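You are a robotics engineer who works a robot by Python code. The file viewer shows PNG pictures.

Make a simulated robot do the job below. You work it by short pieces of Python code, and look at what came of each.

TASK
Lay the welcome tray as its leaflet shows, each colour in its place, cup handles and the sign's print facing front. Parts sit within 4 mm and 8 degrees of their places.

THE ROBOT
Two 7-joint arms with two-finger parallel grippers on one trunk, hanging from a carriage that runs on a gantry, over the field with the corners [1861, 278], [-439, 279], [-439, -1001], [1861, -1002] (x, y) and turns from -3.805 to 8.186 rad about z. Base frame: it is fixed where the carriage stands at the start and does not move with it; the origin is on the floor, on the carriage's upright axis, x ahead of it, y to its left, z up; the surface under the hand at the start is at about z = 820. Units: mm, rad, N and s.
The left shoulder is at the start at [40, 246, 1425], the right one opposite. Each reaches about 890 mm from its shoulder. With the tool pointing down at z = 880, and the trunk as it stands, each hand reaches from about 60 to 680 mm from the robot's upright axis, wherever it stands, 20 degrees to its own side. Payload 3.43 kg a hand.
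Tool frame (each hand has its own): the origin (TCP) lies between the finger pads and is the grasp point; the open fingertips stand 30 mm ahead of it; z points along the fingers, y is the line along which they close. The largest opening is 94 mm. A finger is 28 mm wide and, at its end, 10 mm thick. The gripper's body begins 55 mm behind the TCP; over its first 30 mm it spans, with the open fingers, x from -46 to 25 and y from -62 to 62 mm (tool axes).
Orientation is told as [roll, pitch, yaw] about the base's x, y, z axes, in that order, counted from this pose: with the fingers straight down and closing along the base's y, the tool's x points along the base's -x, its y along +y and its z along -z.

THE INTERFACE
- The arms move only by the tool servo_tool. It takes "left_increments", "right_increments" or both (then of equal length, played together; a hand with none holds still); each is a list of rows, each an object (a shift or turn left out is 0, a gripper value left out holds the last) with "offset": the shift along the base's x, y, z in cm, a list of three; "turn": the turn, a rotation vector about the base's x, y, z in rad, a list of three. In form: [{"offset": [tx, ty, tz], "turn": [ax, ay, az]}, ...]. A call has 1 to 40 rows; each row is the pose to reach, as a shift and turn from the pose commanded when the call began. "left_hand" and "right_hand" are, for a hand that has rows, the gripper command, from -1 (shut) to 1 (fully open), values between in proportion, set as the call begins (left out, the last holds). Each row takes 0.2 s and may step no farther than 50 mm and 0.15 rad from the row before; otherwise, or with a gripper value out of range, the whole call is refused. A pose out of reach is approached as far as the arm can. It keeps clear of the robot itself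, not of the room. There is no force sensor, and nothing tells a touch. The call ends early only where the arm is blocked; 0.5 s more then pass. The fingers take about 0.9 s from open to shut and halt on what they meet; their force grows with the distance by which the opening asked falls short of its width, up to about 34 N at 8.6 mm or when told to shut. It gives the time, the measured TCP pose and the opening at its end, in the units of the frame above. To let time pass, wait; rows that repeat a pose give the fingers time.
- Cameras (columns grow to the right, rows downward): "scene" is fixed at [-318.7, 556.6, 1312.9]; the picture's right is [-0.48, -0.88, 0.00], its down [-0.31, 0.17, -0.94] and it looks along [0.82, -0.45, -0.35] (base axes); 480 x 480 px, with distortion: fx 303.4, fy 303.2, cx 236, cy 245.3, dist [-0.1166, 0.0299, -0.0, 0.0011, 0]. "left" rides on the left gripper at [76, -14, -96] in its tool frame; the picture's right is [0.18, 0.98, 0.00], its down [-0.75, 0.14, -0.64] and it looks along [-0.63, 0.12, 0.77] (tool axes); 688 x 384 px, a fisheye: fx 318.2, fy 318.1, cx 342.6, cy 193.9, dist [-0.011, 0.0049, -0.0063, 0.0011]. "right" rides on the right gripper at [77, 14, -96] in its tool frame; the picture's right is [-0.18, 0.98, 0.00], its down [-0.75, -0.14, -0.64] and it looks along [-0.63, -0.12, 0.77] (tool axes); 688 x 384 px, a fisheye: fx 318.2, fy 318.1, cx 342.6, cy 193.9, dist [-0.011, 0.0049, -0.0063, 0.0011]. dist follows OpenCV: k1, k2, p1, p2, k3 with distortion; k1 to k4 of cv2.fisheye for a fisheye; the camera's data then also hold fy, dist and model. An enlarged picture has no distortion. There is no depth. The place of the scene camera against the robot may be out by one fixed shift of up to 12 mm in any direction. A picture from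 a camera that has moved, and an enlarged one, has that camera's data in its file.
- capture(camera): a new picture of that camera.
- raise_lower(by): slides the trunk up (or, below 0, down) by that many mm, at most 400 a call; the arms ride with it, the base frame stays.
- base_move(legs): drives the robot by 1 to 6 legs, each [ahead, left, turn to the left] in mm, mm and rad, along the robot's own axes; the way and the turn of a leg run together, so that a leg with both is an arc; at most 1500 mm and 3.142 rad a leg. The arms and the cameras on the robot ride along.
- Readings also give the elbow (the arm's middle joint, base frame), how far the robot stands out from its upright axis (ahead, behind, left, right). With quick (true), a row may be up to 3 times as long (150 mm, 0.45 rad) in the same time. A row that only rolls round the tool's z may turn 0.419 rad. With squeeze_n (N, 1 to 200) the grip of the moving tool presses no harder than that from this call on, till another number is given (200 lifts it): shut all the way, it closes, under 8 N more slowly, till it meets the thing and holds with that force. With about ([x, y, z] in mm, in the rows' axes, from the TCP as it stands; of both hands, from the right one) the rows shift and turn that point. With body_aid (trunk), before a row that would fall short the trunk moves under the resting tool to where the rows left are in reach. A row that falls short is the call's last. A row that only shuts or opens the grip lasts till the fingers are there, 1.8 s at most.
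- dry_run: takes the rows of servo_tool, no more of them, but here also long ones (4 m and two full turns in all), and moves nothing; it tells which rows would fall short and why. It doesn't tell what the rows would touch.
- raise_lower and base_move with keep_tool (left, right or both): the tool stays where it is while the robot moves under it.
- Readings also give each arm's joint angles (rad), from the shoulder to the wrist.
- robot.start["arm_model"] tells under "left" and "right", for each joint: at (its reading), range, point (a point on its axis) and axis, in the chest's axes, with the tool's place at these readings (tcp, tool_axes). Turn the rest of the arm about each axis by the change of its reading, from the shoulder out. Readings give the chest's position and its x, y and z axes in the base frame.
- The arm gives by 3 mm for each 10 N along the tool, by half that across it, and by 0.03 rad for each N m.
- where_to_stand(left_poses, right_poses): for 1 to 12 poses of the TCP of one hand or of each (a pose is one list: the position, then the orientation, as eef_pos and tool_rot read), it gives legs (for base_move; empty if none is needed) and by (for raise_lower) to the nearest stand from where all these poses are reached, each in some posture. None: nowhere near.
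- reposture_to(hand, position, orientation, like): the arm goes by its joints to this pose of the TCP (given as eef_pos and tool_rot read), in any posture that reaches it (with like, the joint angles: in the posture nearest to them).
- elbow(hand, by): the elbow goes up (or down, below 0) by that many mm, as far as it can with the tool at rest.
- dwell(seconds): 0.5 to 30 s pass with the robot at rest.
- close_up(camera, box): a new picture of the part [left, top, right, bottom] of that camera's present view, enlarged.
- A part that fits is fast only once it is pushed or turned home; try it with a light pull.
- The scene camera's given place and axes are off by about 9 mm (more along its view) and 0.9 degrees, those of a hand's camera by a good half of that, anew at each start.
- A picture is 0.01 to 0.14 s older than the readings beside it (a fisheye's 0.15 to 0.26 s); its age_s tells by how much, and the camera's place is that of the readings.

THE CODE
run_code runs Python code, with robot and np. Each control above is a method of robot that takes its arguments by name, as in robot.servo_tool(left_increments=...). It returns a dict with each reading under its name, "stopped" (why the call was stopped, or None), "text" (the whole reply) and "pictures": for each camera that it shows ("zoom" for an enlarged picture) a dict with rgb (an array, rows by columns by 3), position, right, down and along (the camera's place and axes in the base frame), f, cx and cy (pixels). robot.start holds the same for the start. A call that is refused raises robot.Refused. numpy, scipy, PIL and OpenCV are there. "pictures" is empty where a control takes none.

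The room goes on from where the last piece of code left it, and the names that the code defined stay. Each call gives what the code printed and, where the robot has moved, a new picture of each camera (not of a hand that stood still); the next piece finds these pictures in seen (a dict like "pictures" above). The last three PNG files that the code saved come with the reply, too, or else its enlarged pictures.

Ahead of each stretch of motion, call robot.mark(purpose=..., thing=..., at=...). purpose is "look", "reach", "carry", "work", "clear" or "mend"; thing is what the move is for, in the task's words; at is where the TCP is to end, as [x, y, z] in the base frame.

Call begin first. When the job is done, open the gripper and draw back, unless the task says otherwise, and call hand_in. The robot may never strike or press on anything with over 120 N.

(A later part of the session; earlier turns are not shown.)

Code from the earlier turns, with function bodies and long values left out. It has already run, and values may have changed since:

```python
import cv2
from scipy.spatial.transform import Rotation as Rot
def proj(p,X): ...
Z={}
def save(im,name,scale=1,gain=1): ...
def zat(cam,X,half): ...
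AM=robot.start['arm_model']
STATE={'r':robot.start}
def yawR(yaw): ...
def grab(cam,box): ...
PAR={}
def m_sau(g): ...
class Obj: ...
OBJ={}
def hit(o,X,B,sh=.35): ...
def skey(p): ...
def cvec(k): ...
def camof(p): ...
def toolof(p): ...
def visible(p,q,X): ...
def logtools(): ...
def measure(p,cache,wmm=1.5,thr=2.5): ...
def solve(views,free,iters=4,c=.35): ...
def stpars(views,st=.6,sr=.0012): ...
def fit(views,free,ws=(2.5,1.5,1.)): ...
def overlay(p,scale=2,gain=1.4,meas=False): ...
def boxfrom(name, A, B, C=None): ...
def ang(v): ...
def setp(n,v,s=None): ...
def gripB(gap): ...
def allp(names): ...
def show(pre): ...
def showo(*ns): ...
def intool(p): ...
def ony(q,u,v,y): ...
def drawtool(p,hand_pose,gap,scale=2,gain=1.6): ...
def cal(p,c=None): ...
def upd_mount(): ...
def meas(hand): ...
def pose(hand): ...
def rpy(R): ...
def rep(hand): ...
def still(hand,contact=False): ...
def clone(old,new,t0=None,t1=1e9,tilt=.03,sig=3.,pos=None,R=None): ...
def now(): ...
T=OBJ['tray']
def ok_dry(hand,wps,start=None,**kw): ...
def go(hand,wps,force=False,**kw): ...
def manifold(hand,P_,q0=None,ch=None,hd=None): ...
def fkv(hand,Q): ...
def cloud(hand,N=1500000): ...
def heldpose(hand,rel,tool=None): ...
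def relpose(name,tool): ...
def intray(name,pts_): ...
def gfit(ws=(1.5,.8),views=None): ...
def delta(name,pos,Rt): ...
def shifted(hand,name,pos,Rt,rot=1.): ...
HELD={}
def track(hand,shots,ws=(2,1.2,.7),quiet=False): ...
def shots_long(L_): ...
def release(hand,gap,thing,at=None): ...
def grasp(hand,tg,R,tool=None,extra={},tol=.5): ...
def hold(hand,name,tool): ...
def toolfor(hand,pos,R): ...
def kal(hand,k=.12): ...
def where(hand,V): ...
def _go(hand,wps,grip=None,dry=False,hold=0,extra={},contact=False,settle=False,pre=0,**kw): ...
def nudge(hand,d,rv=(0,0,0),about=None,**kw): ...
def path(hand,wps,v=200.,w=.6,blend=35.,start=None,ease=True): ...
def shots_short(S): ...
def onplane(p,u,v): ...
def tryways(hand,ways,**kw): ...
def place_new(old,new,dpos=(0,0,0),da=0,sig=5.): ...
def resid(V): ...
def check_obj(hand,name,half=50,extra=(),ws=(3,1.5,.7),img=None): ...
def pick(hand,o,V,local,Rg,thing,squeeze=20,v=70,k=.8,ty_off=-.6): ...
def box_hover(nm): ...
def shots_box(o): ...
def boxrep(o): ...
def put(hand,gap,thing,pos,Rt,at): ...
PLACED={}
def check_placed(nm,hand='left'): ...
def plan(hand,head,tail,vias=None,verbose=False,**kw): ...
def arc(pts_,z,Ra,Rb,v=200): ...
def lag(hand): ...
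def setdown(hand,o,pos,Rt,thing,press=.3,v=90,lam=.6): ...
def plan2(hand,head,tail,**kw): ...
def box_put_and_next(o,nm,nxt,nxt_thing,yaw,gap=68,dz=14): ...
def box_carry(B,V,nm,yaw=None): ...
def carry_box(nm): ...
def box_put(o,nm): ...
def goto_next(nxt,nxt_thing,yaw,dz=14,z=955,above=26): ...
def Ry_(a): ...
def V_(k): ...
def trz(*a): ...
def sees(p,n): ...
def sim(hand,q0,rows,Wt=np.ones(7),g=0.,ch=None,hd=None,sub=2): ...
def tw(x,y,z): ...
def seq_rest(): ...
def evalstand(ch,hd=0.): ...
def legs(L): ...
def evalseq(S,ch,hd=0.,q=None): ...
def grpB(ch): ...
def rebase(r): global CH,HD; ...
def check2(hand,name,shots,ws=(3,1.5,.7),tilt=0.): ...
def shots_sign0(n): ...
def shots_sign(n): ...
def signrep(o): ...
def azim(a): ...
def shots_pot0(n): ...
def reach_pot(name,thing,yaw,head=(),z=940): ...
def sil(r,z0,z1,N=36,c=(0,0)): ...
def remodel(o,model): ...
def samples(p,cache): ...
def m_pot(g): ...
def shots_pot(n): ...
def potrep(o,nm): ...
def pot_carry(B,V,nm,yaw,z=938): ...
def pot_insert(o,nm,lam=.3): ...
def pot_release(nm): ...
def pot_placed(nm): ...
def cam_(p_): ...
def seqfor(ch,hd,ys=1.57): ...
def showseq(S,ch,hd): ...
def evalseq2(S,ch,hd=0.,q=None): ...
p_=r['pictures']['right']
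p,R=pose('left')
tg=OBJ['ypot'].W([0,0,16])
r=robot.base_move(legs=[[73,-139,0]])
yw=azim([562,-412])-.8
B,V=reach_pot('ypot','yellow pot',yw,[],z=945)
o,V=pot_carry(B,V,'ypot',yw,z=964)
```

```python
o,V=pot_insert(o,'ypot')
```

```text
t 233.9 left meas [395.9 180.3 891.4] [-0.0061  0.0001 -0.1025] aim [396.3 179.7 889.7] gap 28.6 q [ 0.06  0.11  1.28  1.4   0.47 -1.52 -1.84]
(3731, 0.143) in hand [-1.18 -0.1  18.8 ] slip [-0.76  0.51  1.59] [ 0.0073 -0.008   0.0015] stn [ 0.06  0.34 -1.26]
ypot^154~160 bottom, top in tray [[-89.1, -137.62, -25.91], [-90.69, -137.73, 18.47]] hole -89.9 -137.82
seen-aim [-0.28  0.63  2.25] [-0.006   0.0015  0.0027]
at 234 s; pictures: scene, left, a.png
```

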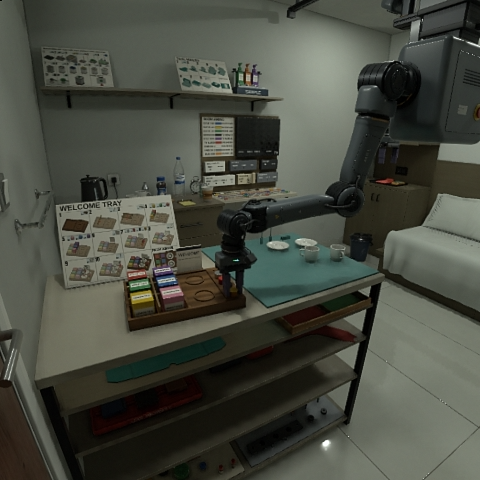

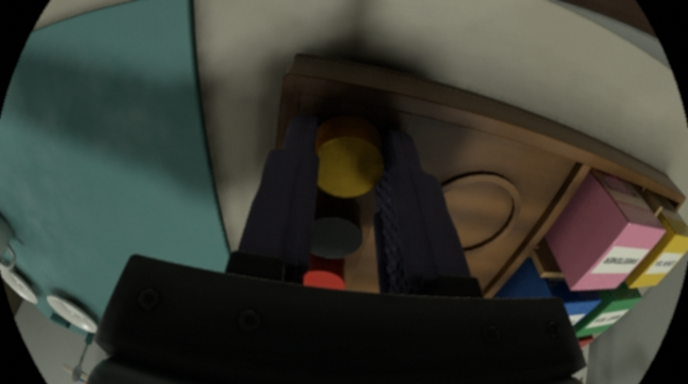

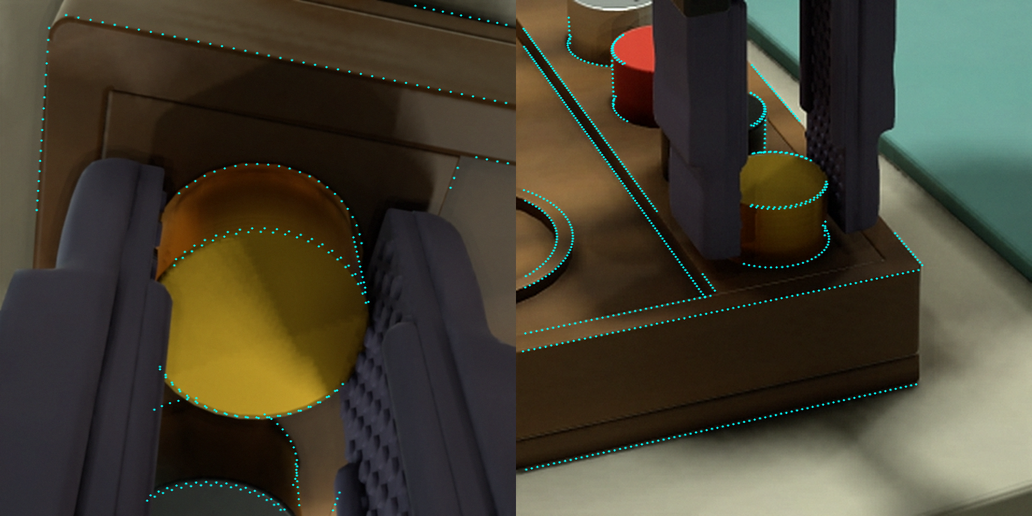

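```python
pt,Rt_=toolof([p for p in V if p['cam']=='left'][0])
s1=zat('scene',[pt+Rt_@[0,0,15]],35); c=camof(s1); im=s1['rgb'].copy(); im=cv2.resize(im,None,fx=2,fy=2,interpolation=cv2.INTER_CUBIC)
g=STATE['r']['left_finger_gap']/2
for sy in(-1,1):
  for x in(-14,-11,11,14):
    for z in(30,20,8):
        for t in (0,10):
            u=proj(c,[pt+Rt_@[x,sy*(g+t)-.6,z]])[0]*2+.5; cv2.circle(im,(int(u[0]),int(u[1])),2,(255,255,0) if abs(x)==14 else (0,255,255),-1)
save(im,'a.png',1,1.8)
save(np.hstack([cv2.resize(Z['S154sau']['rgb'],(688,688)),Z['L154sau']['rgb']]),'b.png',1,1.2)
print([ (k,np.round(intray(k,[[0,0,0]])[0],1)) for k in ['long4','sh1!','sh2!','purple!','blue!','pink!']])
print({k:round(float(v),2) for k,v in PAR.items() if '.' not in k and '@' not in k})
```

```text
[('long4', array([-0.3, 83. , 20. ])), ('sh1!', array([37.4, 82.5, 19.9])), ('sh2!', array([-37.5,  83.4,  19.9])), ('purple!', array([75.9, 42.2, 39.5])), ('blue!', array([-1.4, 42.9, 39.7])), ('pink!', array([-76.3,  42.6,  39.6]))]
{'scene#0': 0.89, 'scene#1': -4.76, 'scene#2': 4.84, 'scene#3': -0.0, 'scene#4': -0.0, 'scene#5': -0.01, 'left#0': -2.67, 'left#1': -2.28, 'left#2': 11.28, 'left#3': 0.01, 'left#4': 0.0, 'left#5': -0.01, 'right#0': -4.72, 'right#1': -2.3, 'right#2': 2.33, 'right#3': 0.0, 'right#4': -0.0, 'right#5': 0.0, 'TD': 239.81, 'TW': 339.87, 'Tt': 7.98, 'TH': 35.19, 'Tzf': -25.69, 'Tvm': 3.98, 'Tvb': -113.86, 'Tzs': -6.14, 'Thy': -137.82, 'Ts1': 94.79, 'Ts2': 65.81, 'Tp1': 35.88, 'Tp2': -6.1, 'Tp3': -48.05, 'Tp4': -89.9, 'Trs': 3.54, 'Trp': 15.54, 'Tr1': 55.95, 'Tr2': -56.06, 'Try': -57.87, 'Trz': -1.97, 'Tri': 28.57, 'Tro': 32.85, 'Tsw': 6.26, 'Trt': 2.76, 'Trl': 3.88, 'Trbz': -0.23, 'Tdy': 0.19, 'Tsx': 37.53, 'Tgx': 125.83, 'Tgy': -60.51, 'Tgz': -0.48, 'Tgw': 5.73, 'Tgl': 92.77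, 'Tgt': 3.28, 'Bx': 59.5, 'By': 57.32, 'Bh': 65.21, 'Blx': 24.12, 'Bly': 51.32, 'Blz': 0.46, 'LL': 222.12, 'SL': 156.2, 'Dt': 4.87, 'Dh': 45.73, 'Dn': 6.2, 'Lnx': 37.44, 'Gw': 89.76, 'Gt': 3.77, 'Gh': 109.27, 'Pr': 14.76, 'Ph': 44.41, 'Cr': 29.85, 'Cri': 26.8, 'Ch': 56.0, 'Ur': 49.96, 'Ut': 3.58, 'Pb': 0.33, 'Pc1': 4.06, 'Pc2': 1.01, 'Pr2': 13.96}
at 234 s; pictures: a.png, b.png
```

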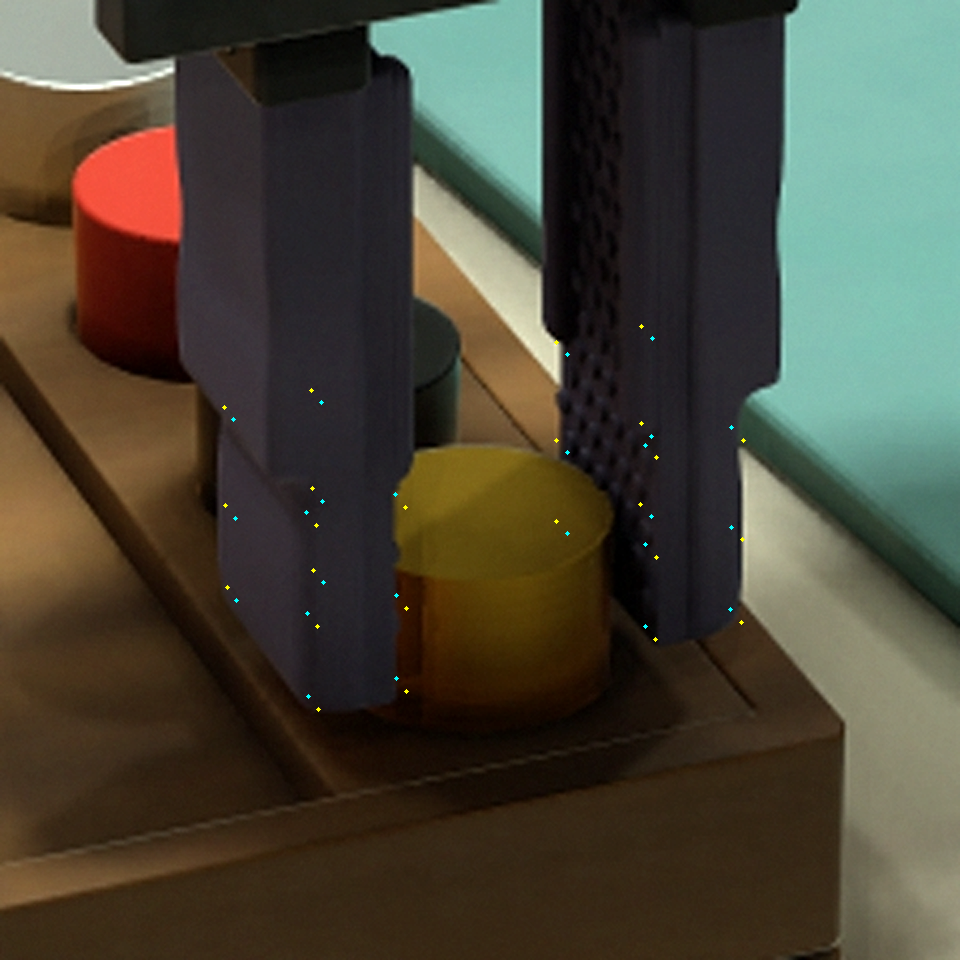

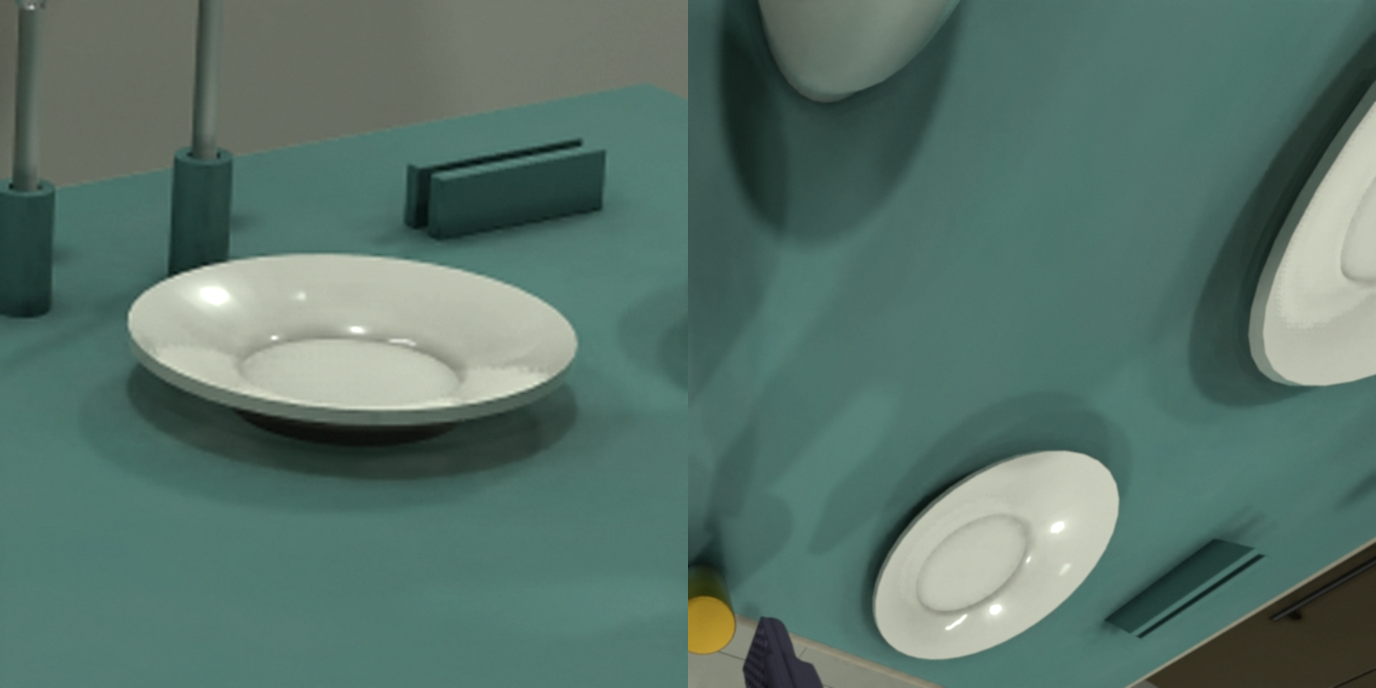

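```python
def shots_sau0(n):
    zat('left',[n.W([0,0,0])],62); grab('left',[60,60,330,330]); grab('left',[370,60,640,330]); zat('scene',[n.W([0,0,0])],65)
def sau_local(yaw,d,deep=8.5): return np.r_[-(14+d)*np.array([np.cos(yaw),np.sin(yaw)]),30-deep]
def reach_sau(name,thing,yaw,head=(),z=935):
    c=OBJ[name].pose()[0]; tg=c+sau_local(yaw,23); kw=dict(blend=20,w=.7)
    tail=[(np.r_[tg[:2],z],yawR(yaw)),(tg+[0,0,21],None,80)]
    wps=plan('left',list(head),tail+[(tg,None,60)],vias=[0,40,-40,80,-80,120],**kw)[:-1]
    robot.mark(purpose='reach',thing=thing,at=list(map(float,c+sau_local(yaw,19))))
    go('left',wps,grip=94,settle=True,**kw)
    B,V=check2('left',name,shots_sau0); save(np.hstack([overlay(V[0],1,1.2),overlay(V[-1],688/480,1.2)[:688,:688]]),'a.png'); return B,V
hd_=pot_release('ypot'); yw=-.5
B,V=reach_sau('sau1','first saucer',yw,hd_); pot_placed('ypot')
```

```text
t 234.7 left meas [395.9 179.4 888.8] [-0.0069 -0.0019 -0.1031] aim [396.3 179.7 889.7] gap 42.1 q [ 0.06  0.11  1.28  1.39  0.47 -1.51 -1.84]
way 0 200
t 239.3 left meas [ 683.2 -195.5  886.8] [ 0.0035 -0.001  -0.497 ] aim [ 682.7 -195.7  886.8] gap 94.0 q [ 0.05 -0.04  0.01  1.47  0.69 -1.5  -1.18]
sau1^163 (681, 0.043) moved [-0.09  0.15  0.07] [0. 0. 0.]
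{'sau1^163': (587, 0.04), 'sau2': (94, 0.03)}
seen-aim [ 0.76  0.62 -0.36] [ 0.0036 -0.0017  0.0029]
ypot top in tray [ -89.85 -137.7    18.55]
at 239 s; pictures: scene, left, a.png
```

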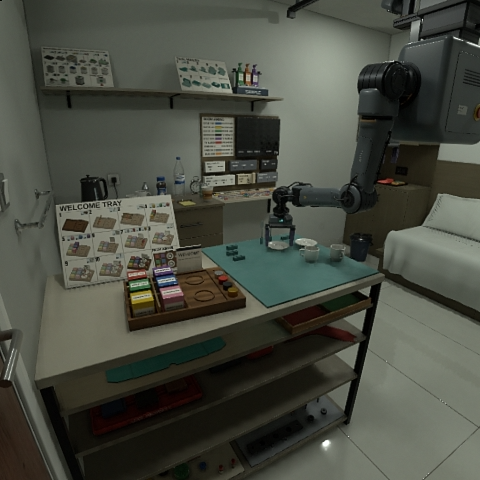

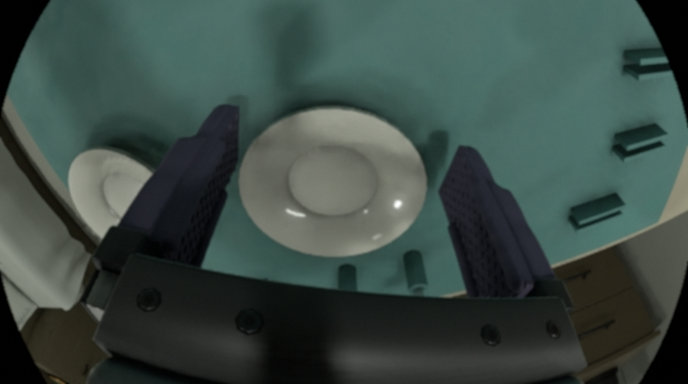

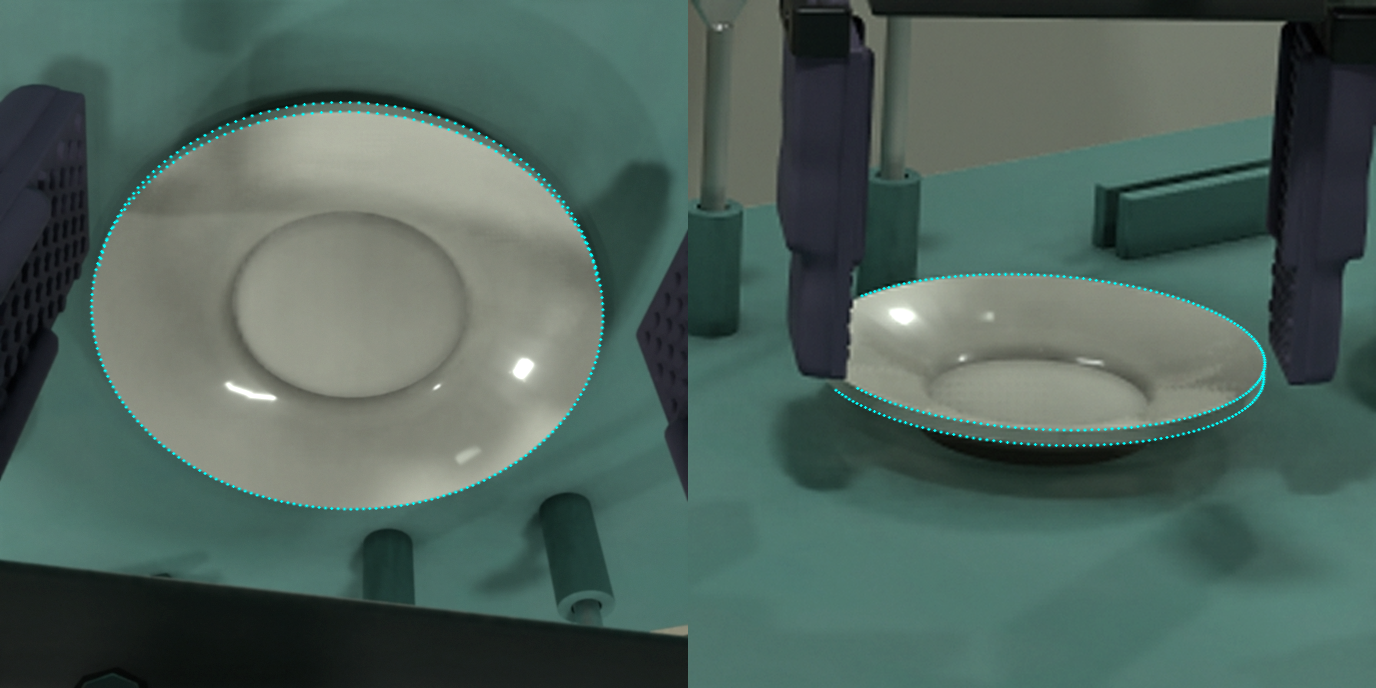

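```python
def drawtips(p_,tl,g,scale=1,gain=2.):
    c=camof(p_); im=cv2.resize(np.clip(p_['rgb']*gain,0,255).astype('uint8'),None,fx=scale,fy=scale,interpolation=cv2.INTER_CUBIC)
    for sy in(-1,1):
        P=[[x,sy*g/2-.6,30] for x in np.linspace(-14,14,15)]+[[x,sy*g/2-.6,z] for x in(-14,14) for z in np.arange(8,30,2)]
        for u in proj(c,tl[0]+np.array(P)@tl[1].T): cv2.circle(im,(int(round((u[0]+.5)*scale*8-4)),int(round((u[1]+.5)*scale*8-4))),8,(0,255,255),-1,cv2.LINE_AA,3)
    return im
tl=toolof([p for p in V if p['cam']=='left'][0])
a=zat('left',[tl[0]+tl[1]@[0,-47,22]],22); b=zat('left',[tl[0]+tl[1]@[0,47,22]],22)
save(np.hstack([drawtips(a,tl,94),drawtips(b,tl,94)]),'a.png')
s=zat('scene',[B.W([0,0,-12])],42); c=camof(s); im=cv2.resize(np.clip(s['rgb']*2.,0,255).astype('uint8'),None,fx=2,fy=2,interpolation=cv2.INTER_CUBIC)
an=np.linspace(0,2*np.pi,90)
for r_,z_,col in((28,-17.5,(0,255,255)),(24,-12.5,(255,0,255))):
    for u in proj(c,B.pose()[0]+np.c_[r_*np.cos(an),r_*np.sin(an),an*0+z_]): cv2.circle(im,(int(u[0]*2+.5),int(u[1]*2+.5)),1,col,-1)
save(im,'b.png')
```

```text
at 239 s; pictures: a.png, b.png
```

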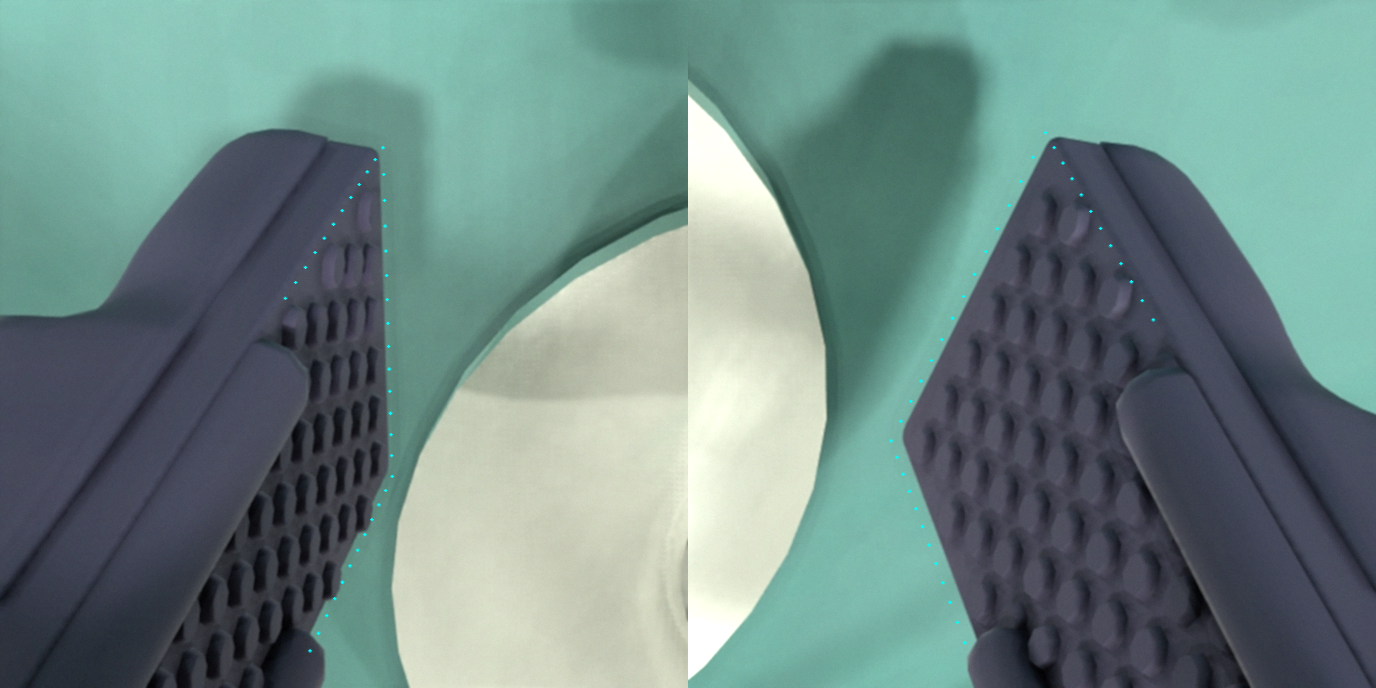

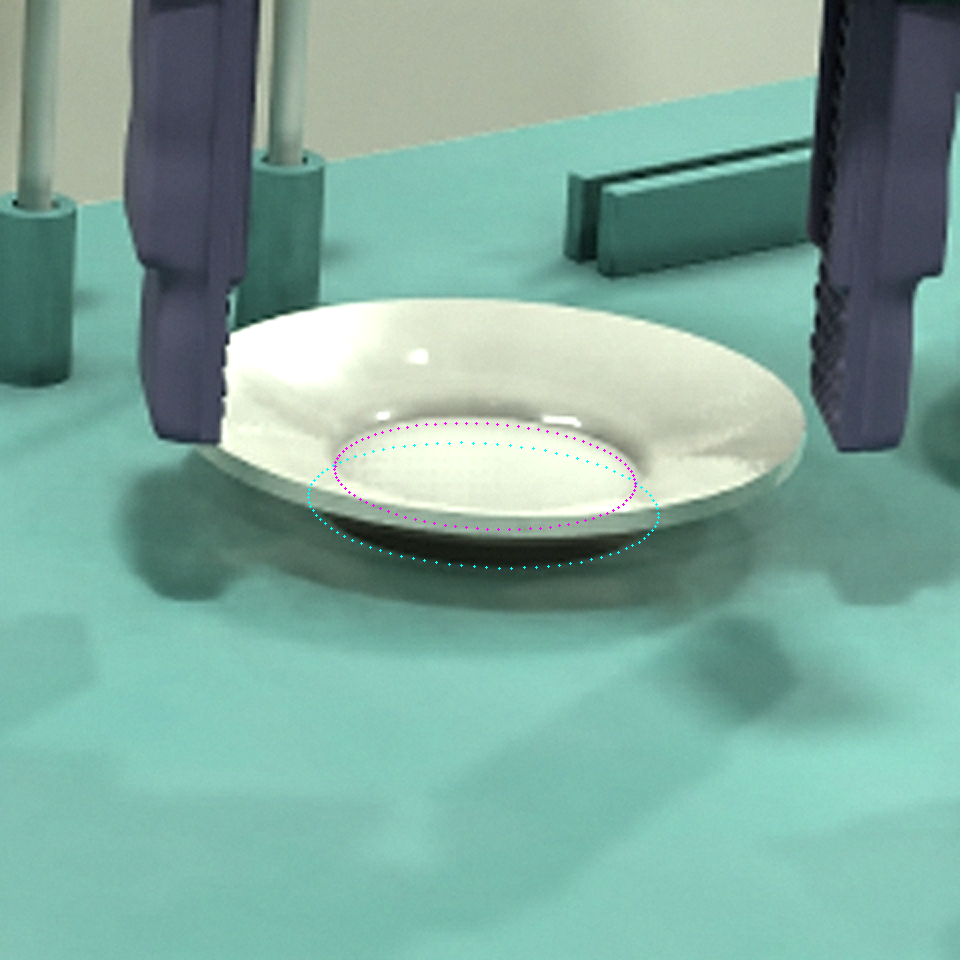

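```python
def shots_sau(n):
    zat('left',[n.W([0,0,0])],62); grab('left',[60,60,330,330]); grab('left',[370,60,640,330]); zat('scene',[n.W([0,0,0])],65)
def sau_pick(B,V,yaw,thing,d=19.,k=.8):
    Rg=yawR(yaw); tl=toolof([p for p in V if p['cam']=='left'][0]); p,R=pose('left'); c=B.pose()[0]-Rg@[0,-.4,0]
    e=(tl[0]-p)*k; er=Rot.from_rotvec(Rot.from_matrix(tl[1]@R.T).as_rotvec()*k*.5).as_matrix()
    a=c+sau_local(yaw,23)-e; tg=c+sau_local(yaw,d)
    robot.mark(purpose='reach',thing=thing,at=list(map(float,tg)))
    go('left',[(np.r_[a[:2],p[2]-6],er.T@Rg,50),(a+[0,0,3],None,50),(tg-e,None,14)],blend=10,contact=True)
    go('left',[],grip='shut',extra=dict(squeeze_n=200),contact=True)
    hold('left',B.name,(tg,Rg))
def saurep(o,ring=None):
    c,R=o.pose(); print(o.name,'rim centre',np.round(c,1),'tilt',np.round(R[:2,2],3),'foot in tray',np.round(intray(o.name,[[0,0,-17.5]])[0],2), (round(PAR[ring],2),round(PAR['Try'],2),round(PAR['Tzs'],2)) if ring else '')
sau_pick(B,V,yw,'first saucer')
print(STATE['r']['left_finger_gap'])
```

```text
t 240.9 left meas [ 685.8 -197.2  866.5] [-0.0041 -0.0011 -0.4953] aim [ 685.6 -197.6  866.2] gap 94.0 q [ 0.07 -0.08  0.07  1.39  0.64 -1.43 -1.19]
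t 242.2 left meas [ 685.6 -197.3  866.3] [-0.0032 -0.0015 -0.5031] aim [ 685.6 -197.6  866.2] gap 87.0 q [ 0.07 -0.08  0.07  1.4   0.64 -1.44 -1.19]
87.0
at 242 s; pictures: scene, left
```

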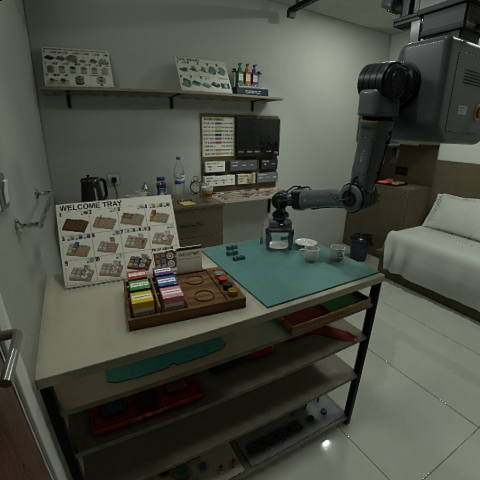

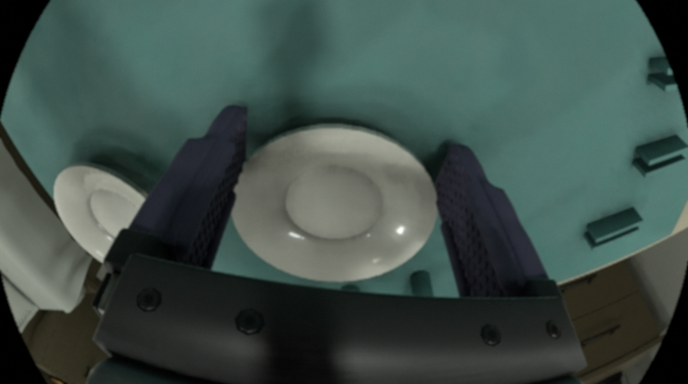

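```python
o,V=track('left',shots_sau,ws=(3,1.5,.7)); saurep(o); where('left',V); resid(V)
tl=toolof([p for p in V if p['cam']=='left'][0]); g=STATE['r']['left_finger_gap']
a=zat('left',[tl[0]+tl[1]@[-10,-44,22]],18); b=zat('left',[tl[0]+tl[1]@[-10,44,22]],18)
save(np.hstack([drawtips(a,tl,g),drawtips(b,tl,g)]),'a.png')
save(np.hstack([overlay(V[0],1,1.2),overlay(V[-1],688/480,1.2)[:688,:688]]),'b.png')
```

```text
(565, 0.118) in hand [-33.41  -0.72  21.35] slip [-0.41 -0.32 -0.15] [-0.0087 -0.0068 -0.0049] stn [0.75 0.08 0.17]
sau1^163~165 rim centre [ 714.7 -213.2  845.2] tilt [-0.009 -0.001] foot in tray [ 266.55 -495.34  -26.95] 
seen-aim [0.06 1.18 0.35] [-0.0021  0.0003 -0.0019]
{'sau1^163~165': (466, 0.15), 'sau2': (99, 0.04)}
at 242 s; pictures: a.png, b.png
```

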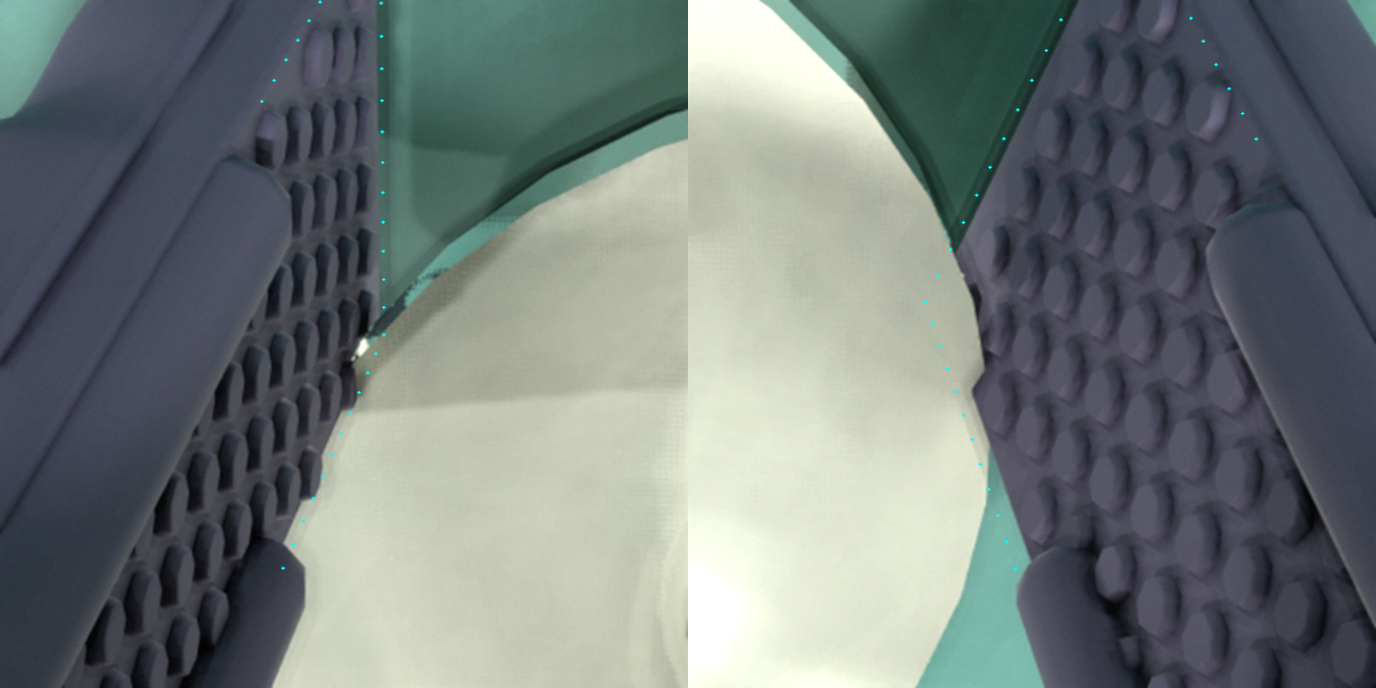

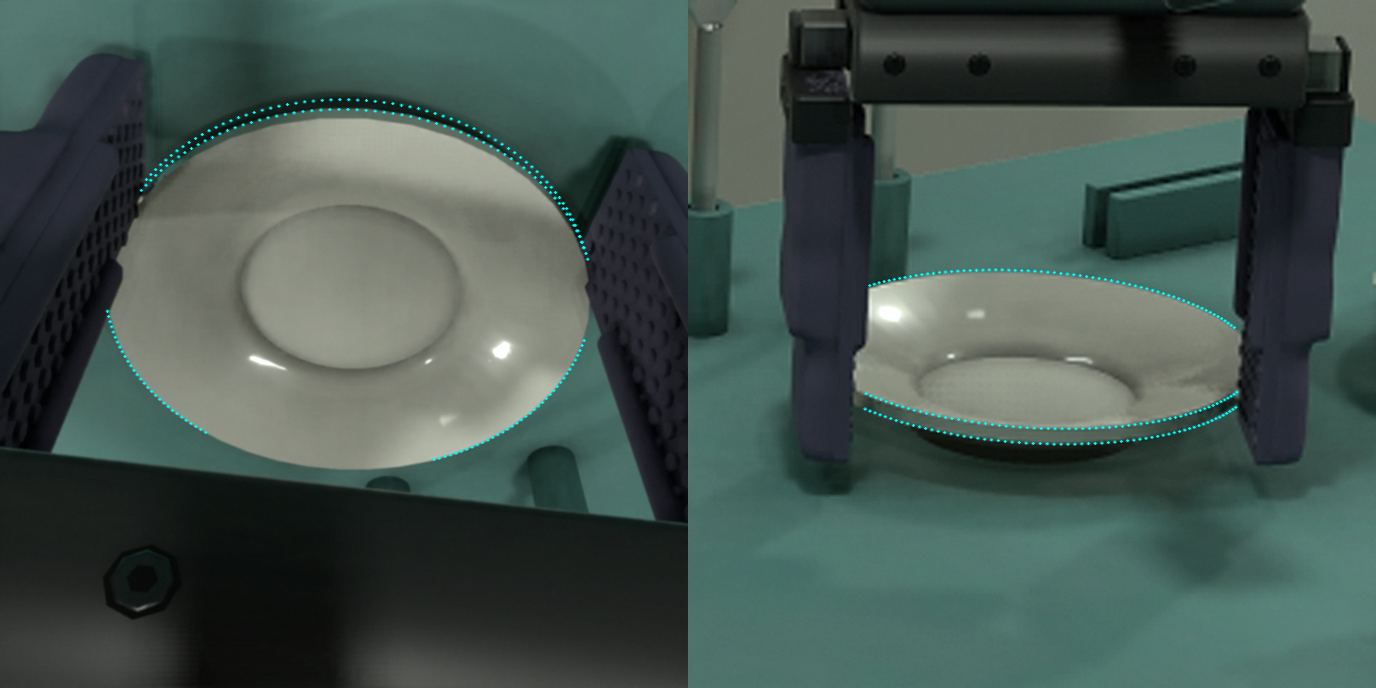

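```python
print(o.pp)
def refit_held(o,V,dtool,ws=(1.5,1,.7)):
    tl=toolof([p for p in V if p['cam']=='left'][0]); d=tl[1]@np.array(dtool,float)
    for k,v in zip('xyz',d): setp(o.name+'.'+k,PAR[o.name+'.'+k]+v,3.)
    r=fit(V,stpars(V)+o.pp,ws=ws); tl=toolof([p for p in V if p['cam']=='left'][0]); rel2=relpose(o.name,tl); HELD['left']=(o.name,rel2); print(r,'in hand',np.round(rel2[0],2))
V=now(); refit_held(o,V,[-2.2,0,.8]); saurep(o)
p,R=pose('left'); tp=T.W([PAR['Tr1']-35,PAR['Try'],33])
robot.mark(purpose='carry',thing='first saucer',at=list(map(float,tp)))
go('left',[(p+[0,0,10],None,25)],settle=True,contact=True)
o,V=track('left',shots_sau,ws=(2,1.2,.7)); saurep(o); where('left',V); resid(V)
save(np.hstack([overlay(V[0],1,1.2),overlay(V[-1],688/480,1.2)[:688,:688]]),'b.png')
```

```text
['sau1^163~165.x', 'sau1^163~165.y', 'sau1^163~165.z', 'sau1^163~165.a', 'sau1^163~165.r', 'sau1^163~165.p']
(655, 0.039) in hand [-35.21  -0.34  22.08]
sau1^163~165 rim centre [ 716.4 -214.1  844.3] tilt [-0.001  0.   ] foot in tray [ 268.26 -496.03  -27.87] 
t 243.7 left meas [ 686.4 -198.5  875.5] [-0.0015  0.0001 -0.5032] aim [ 685.6 -197.6  876.2] gap 85.8 q [ 0.06 -0.06  0.04  1.43  0.65 -1.47 -1.19]
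(370, 0.126) in hand [-36.27  -1.48  21.99] slip [-1.06 -1.14 -0.09] [ 0.0324  0.0268 -0.0004] stn [-0.08  0.38 -0.2 ]
sau1^163~167 rim centre [ 717.2 -216.7  853.7] tilt [0.038 0.014] foot in tray [ 268.68 -498.83  -18.39] 
seen-aim [ 0.62 -0.2  -0.46] [-0.0002 -0.0002 -0.0021]
{'sau1^163~167': (256, 0.18), 'sau2': (114, 0.05)}
at 244 s; pictures: scene, left, b.png
```

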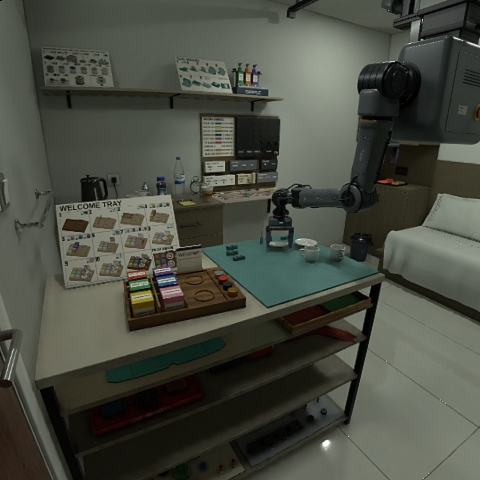

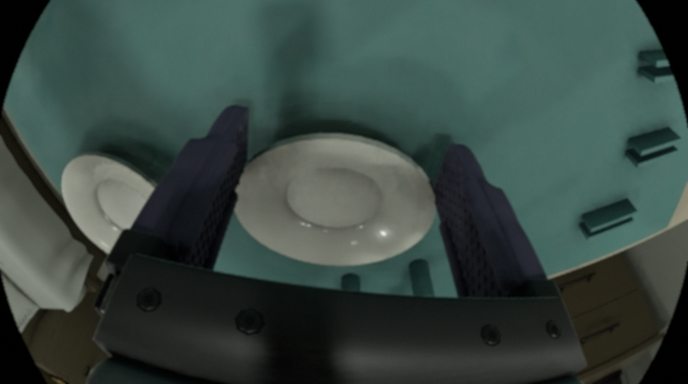

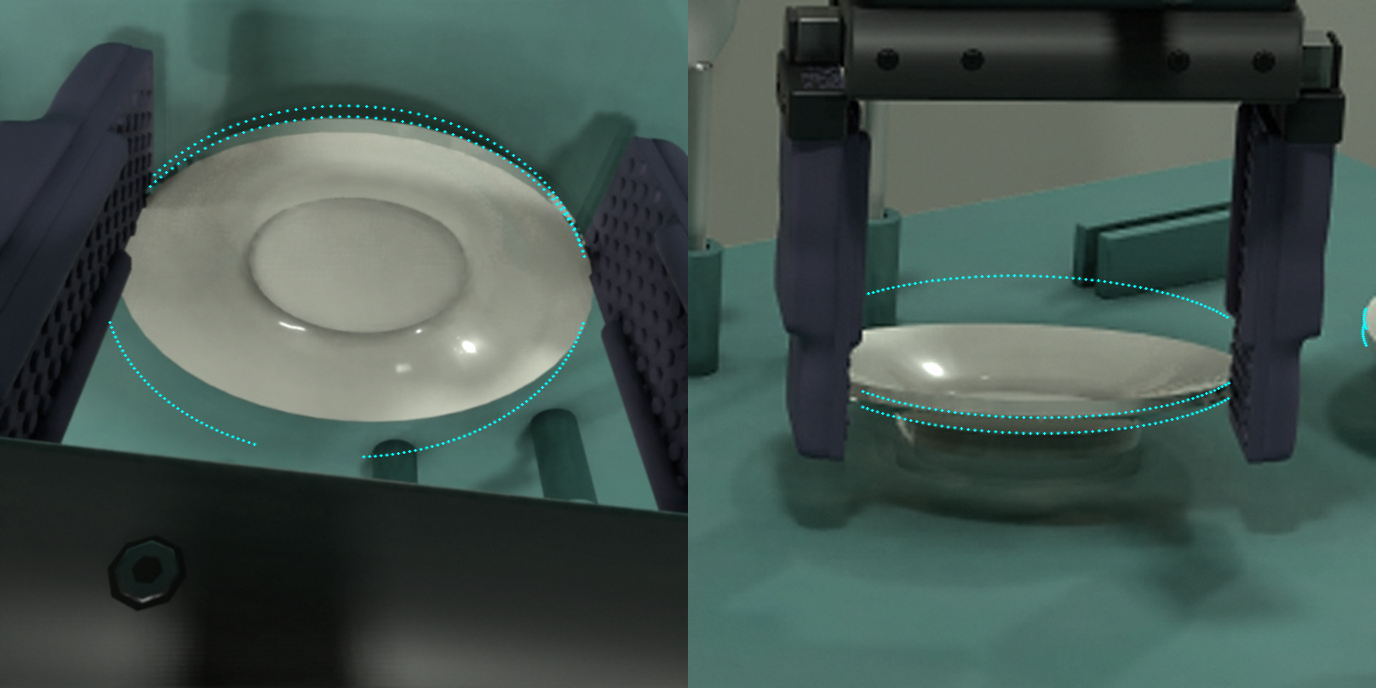

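```python
Z['S167tilt']=zat('scene',[[716,-215,838]],50)
pt,Rt_=meas('left'); Z['S167hand']=zat('scene',[pt+Rt_@[0,0,30],pt+Rt_@[0,0,-280]],60); HAND167=(pt,Rt_)
p,R=pose('left'); robot.mark(purpose='mend',thing='first saucer',at=list(map(float,p-[0,0,10])))
go('left',[(p-[0,0,10.2],None,20)],contact=True)
go('left',[],grip=94,contact=True,settle=True); nm=HELD.pop('left')[0]
n=clone(nm,'sau1b',pos=np.array([717.5,-215,844.3]),R=np.eye(3),sig=3,tilt=0); n.pp=n.pp[:3]
shots_sau(n); V=now(); print(fit(V,stpars(V)+n.pp,ws=(4,2,1,.7)),np.round(n.pose()[0],2)); resid(V)
save(np.hstack([overlay(V[0],1,1.2),overlay(V[-1],688/480,1.2)[:688,:688]]),'b.png')
save(Z['S167tilt']['rgb'],'a.png',2,2)
```

```text
t 245.0 left meas [ 684.8 -196.9  866.1] [-0.0028 -0.0009 -0.5038] aim [ 685.6 -197.6  866. ] gap 84.8 q [ 0.07 -0.08  0.07  1.4   0.64 -1.44 -1.19]
t 246.2 left meas [ 684.3 -197.8  866.1] [-0.0022 -0.0012 -0.5031] aim [ 685.6 -197.6  866. ] gap 93.9 q [ 0.07 -0.08  0.07  1.4   0.63 -1.43 -1.19]
(653, 0.043) [ 717.9  -215.56  844.31]
{'sau1b': (567, 0.05), 'sau2': (86, 0.03)}
at 246 s; pictures: scene, left, b.png, a.png
```

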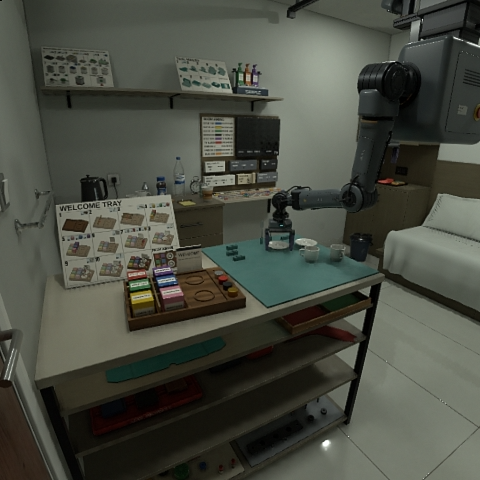

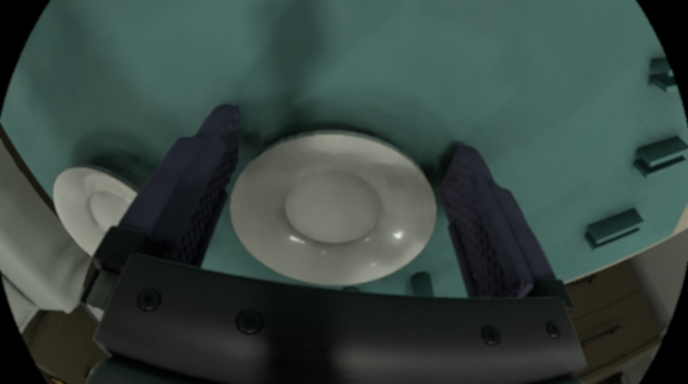

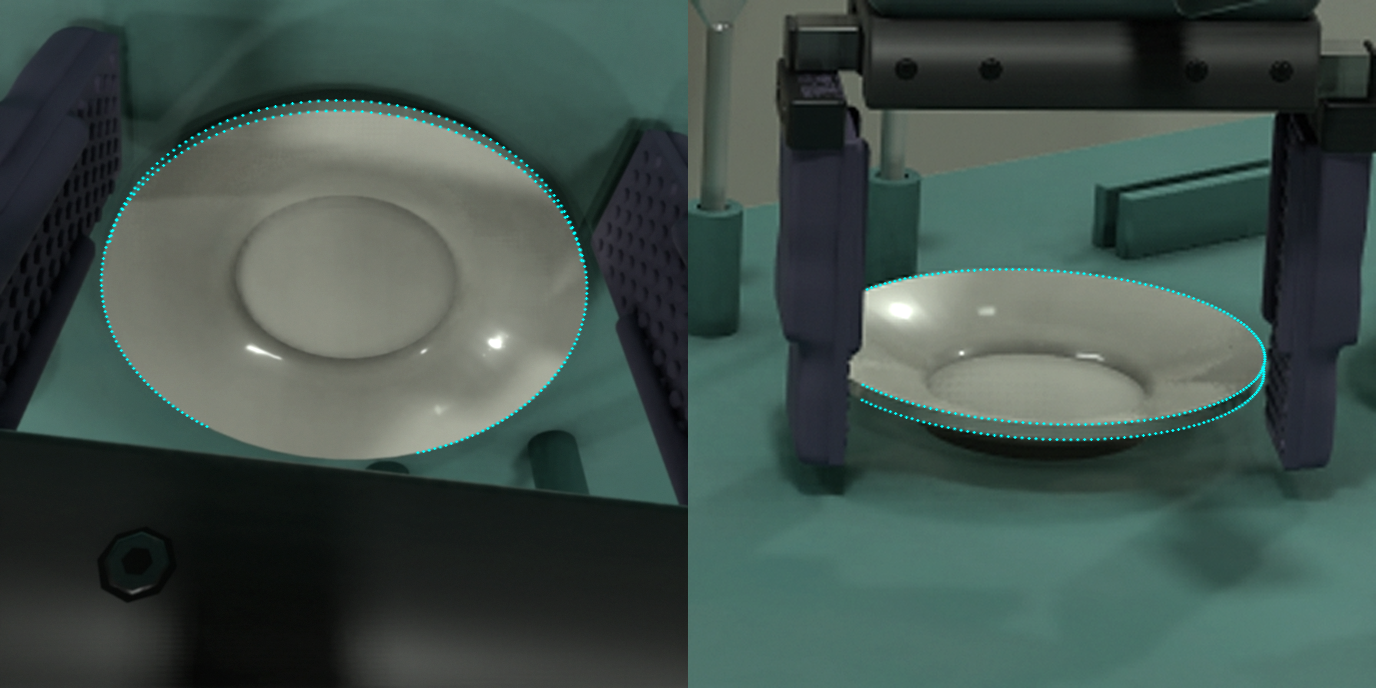

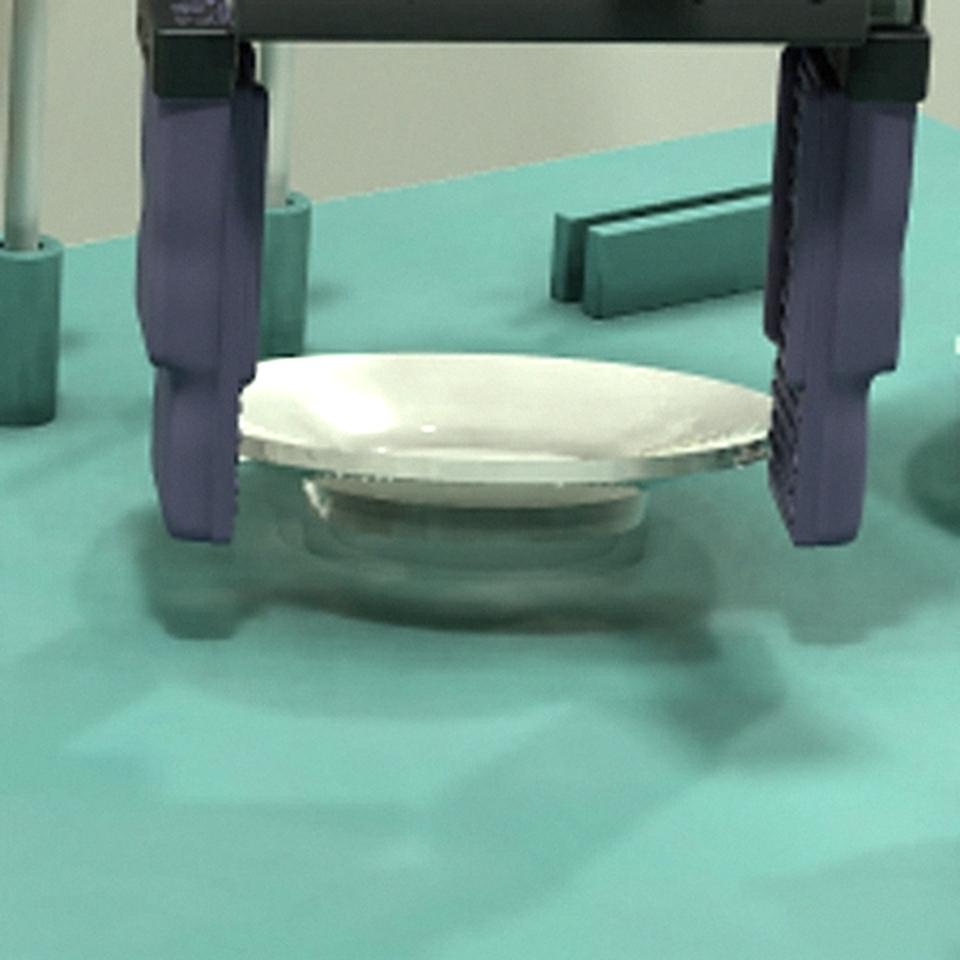

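```python
pt,Rt_=meas('left')
s=zat('scene',[pt+Rt_@[0,0,30],pt+Rt_@[0,0,-230]],50); c=camof(s); print(np.round(Rt_.T@(c['position']-pt)))
sc=2.6; im=cv2.resize(np.clip(s['rgb']*2.2,0,255).astype('uint8'),None,fx=sc,fy=sc,interpolation=cv2.INTER_CUBIC)
for y in range(-80,81,20):
    for z in range(-260,41,20):
        u=proj(c,[pt+Rt_@[0,y,z]])[0]*sc; cv2.circle(im,(int(u[0]),int(u[1])),2,(255,255,0) if y%40==0 and z%40==0 else (0,255,255),-1)
        if y==-80 and z%40==0: cv2.putText(im,str(z),(int(u[0])+5,int(u[1])),0,.5,(255,255,0),1)
save(im,'a.png')
print(AM['left'])
```

```text
[1236.  175. -451.]
{'at': [0.77161, -0.18815, -0.05952, 1.17443, -0.23981, -1.96995, 0.39602], 'range': [[-1.15192, 2.96706], [-0.40143, 2.56563], [-2.56563, 2.56563], [0.03491, 2.51327], [-1.46608, 1.46608], [-2.00713, 2.00713], [-3.00197, 3.00197]], 'point': [[40.0, 173.2, 0.0], [40.0, 246.2, 0.0], [109.6, 227.2, -71.6], [294.2, 181.0, -216.5], [565.1, 140.6, -138.5], [631.5, 112.8, -108.1], [631.5, 112.8, -163.1]], 'axis': [[0.0, -1.0, 0.0], [0.7168, 0.0, 0.6973], [-0.685, 0.187, 0.7042], [-0.1729, -0.9806, 0.0923], [-0.3586, 0.1499, 0.9214], [-0.3858, -0.9226, 0.0], [-0.0001, 0.0, 1.0]], 'slides': [False, False, False, False, False, False, False], 'tcp': [631.5, 112.8, -298.1], 'tool_axes': [[-1.0, 0.0, -0.0001], [0.0, 1.0, 0.0], [0.0001, 0.0, -1.0]]}
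at 246 s; pictures: a.png
```

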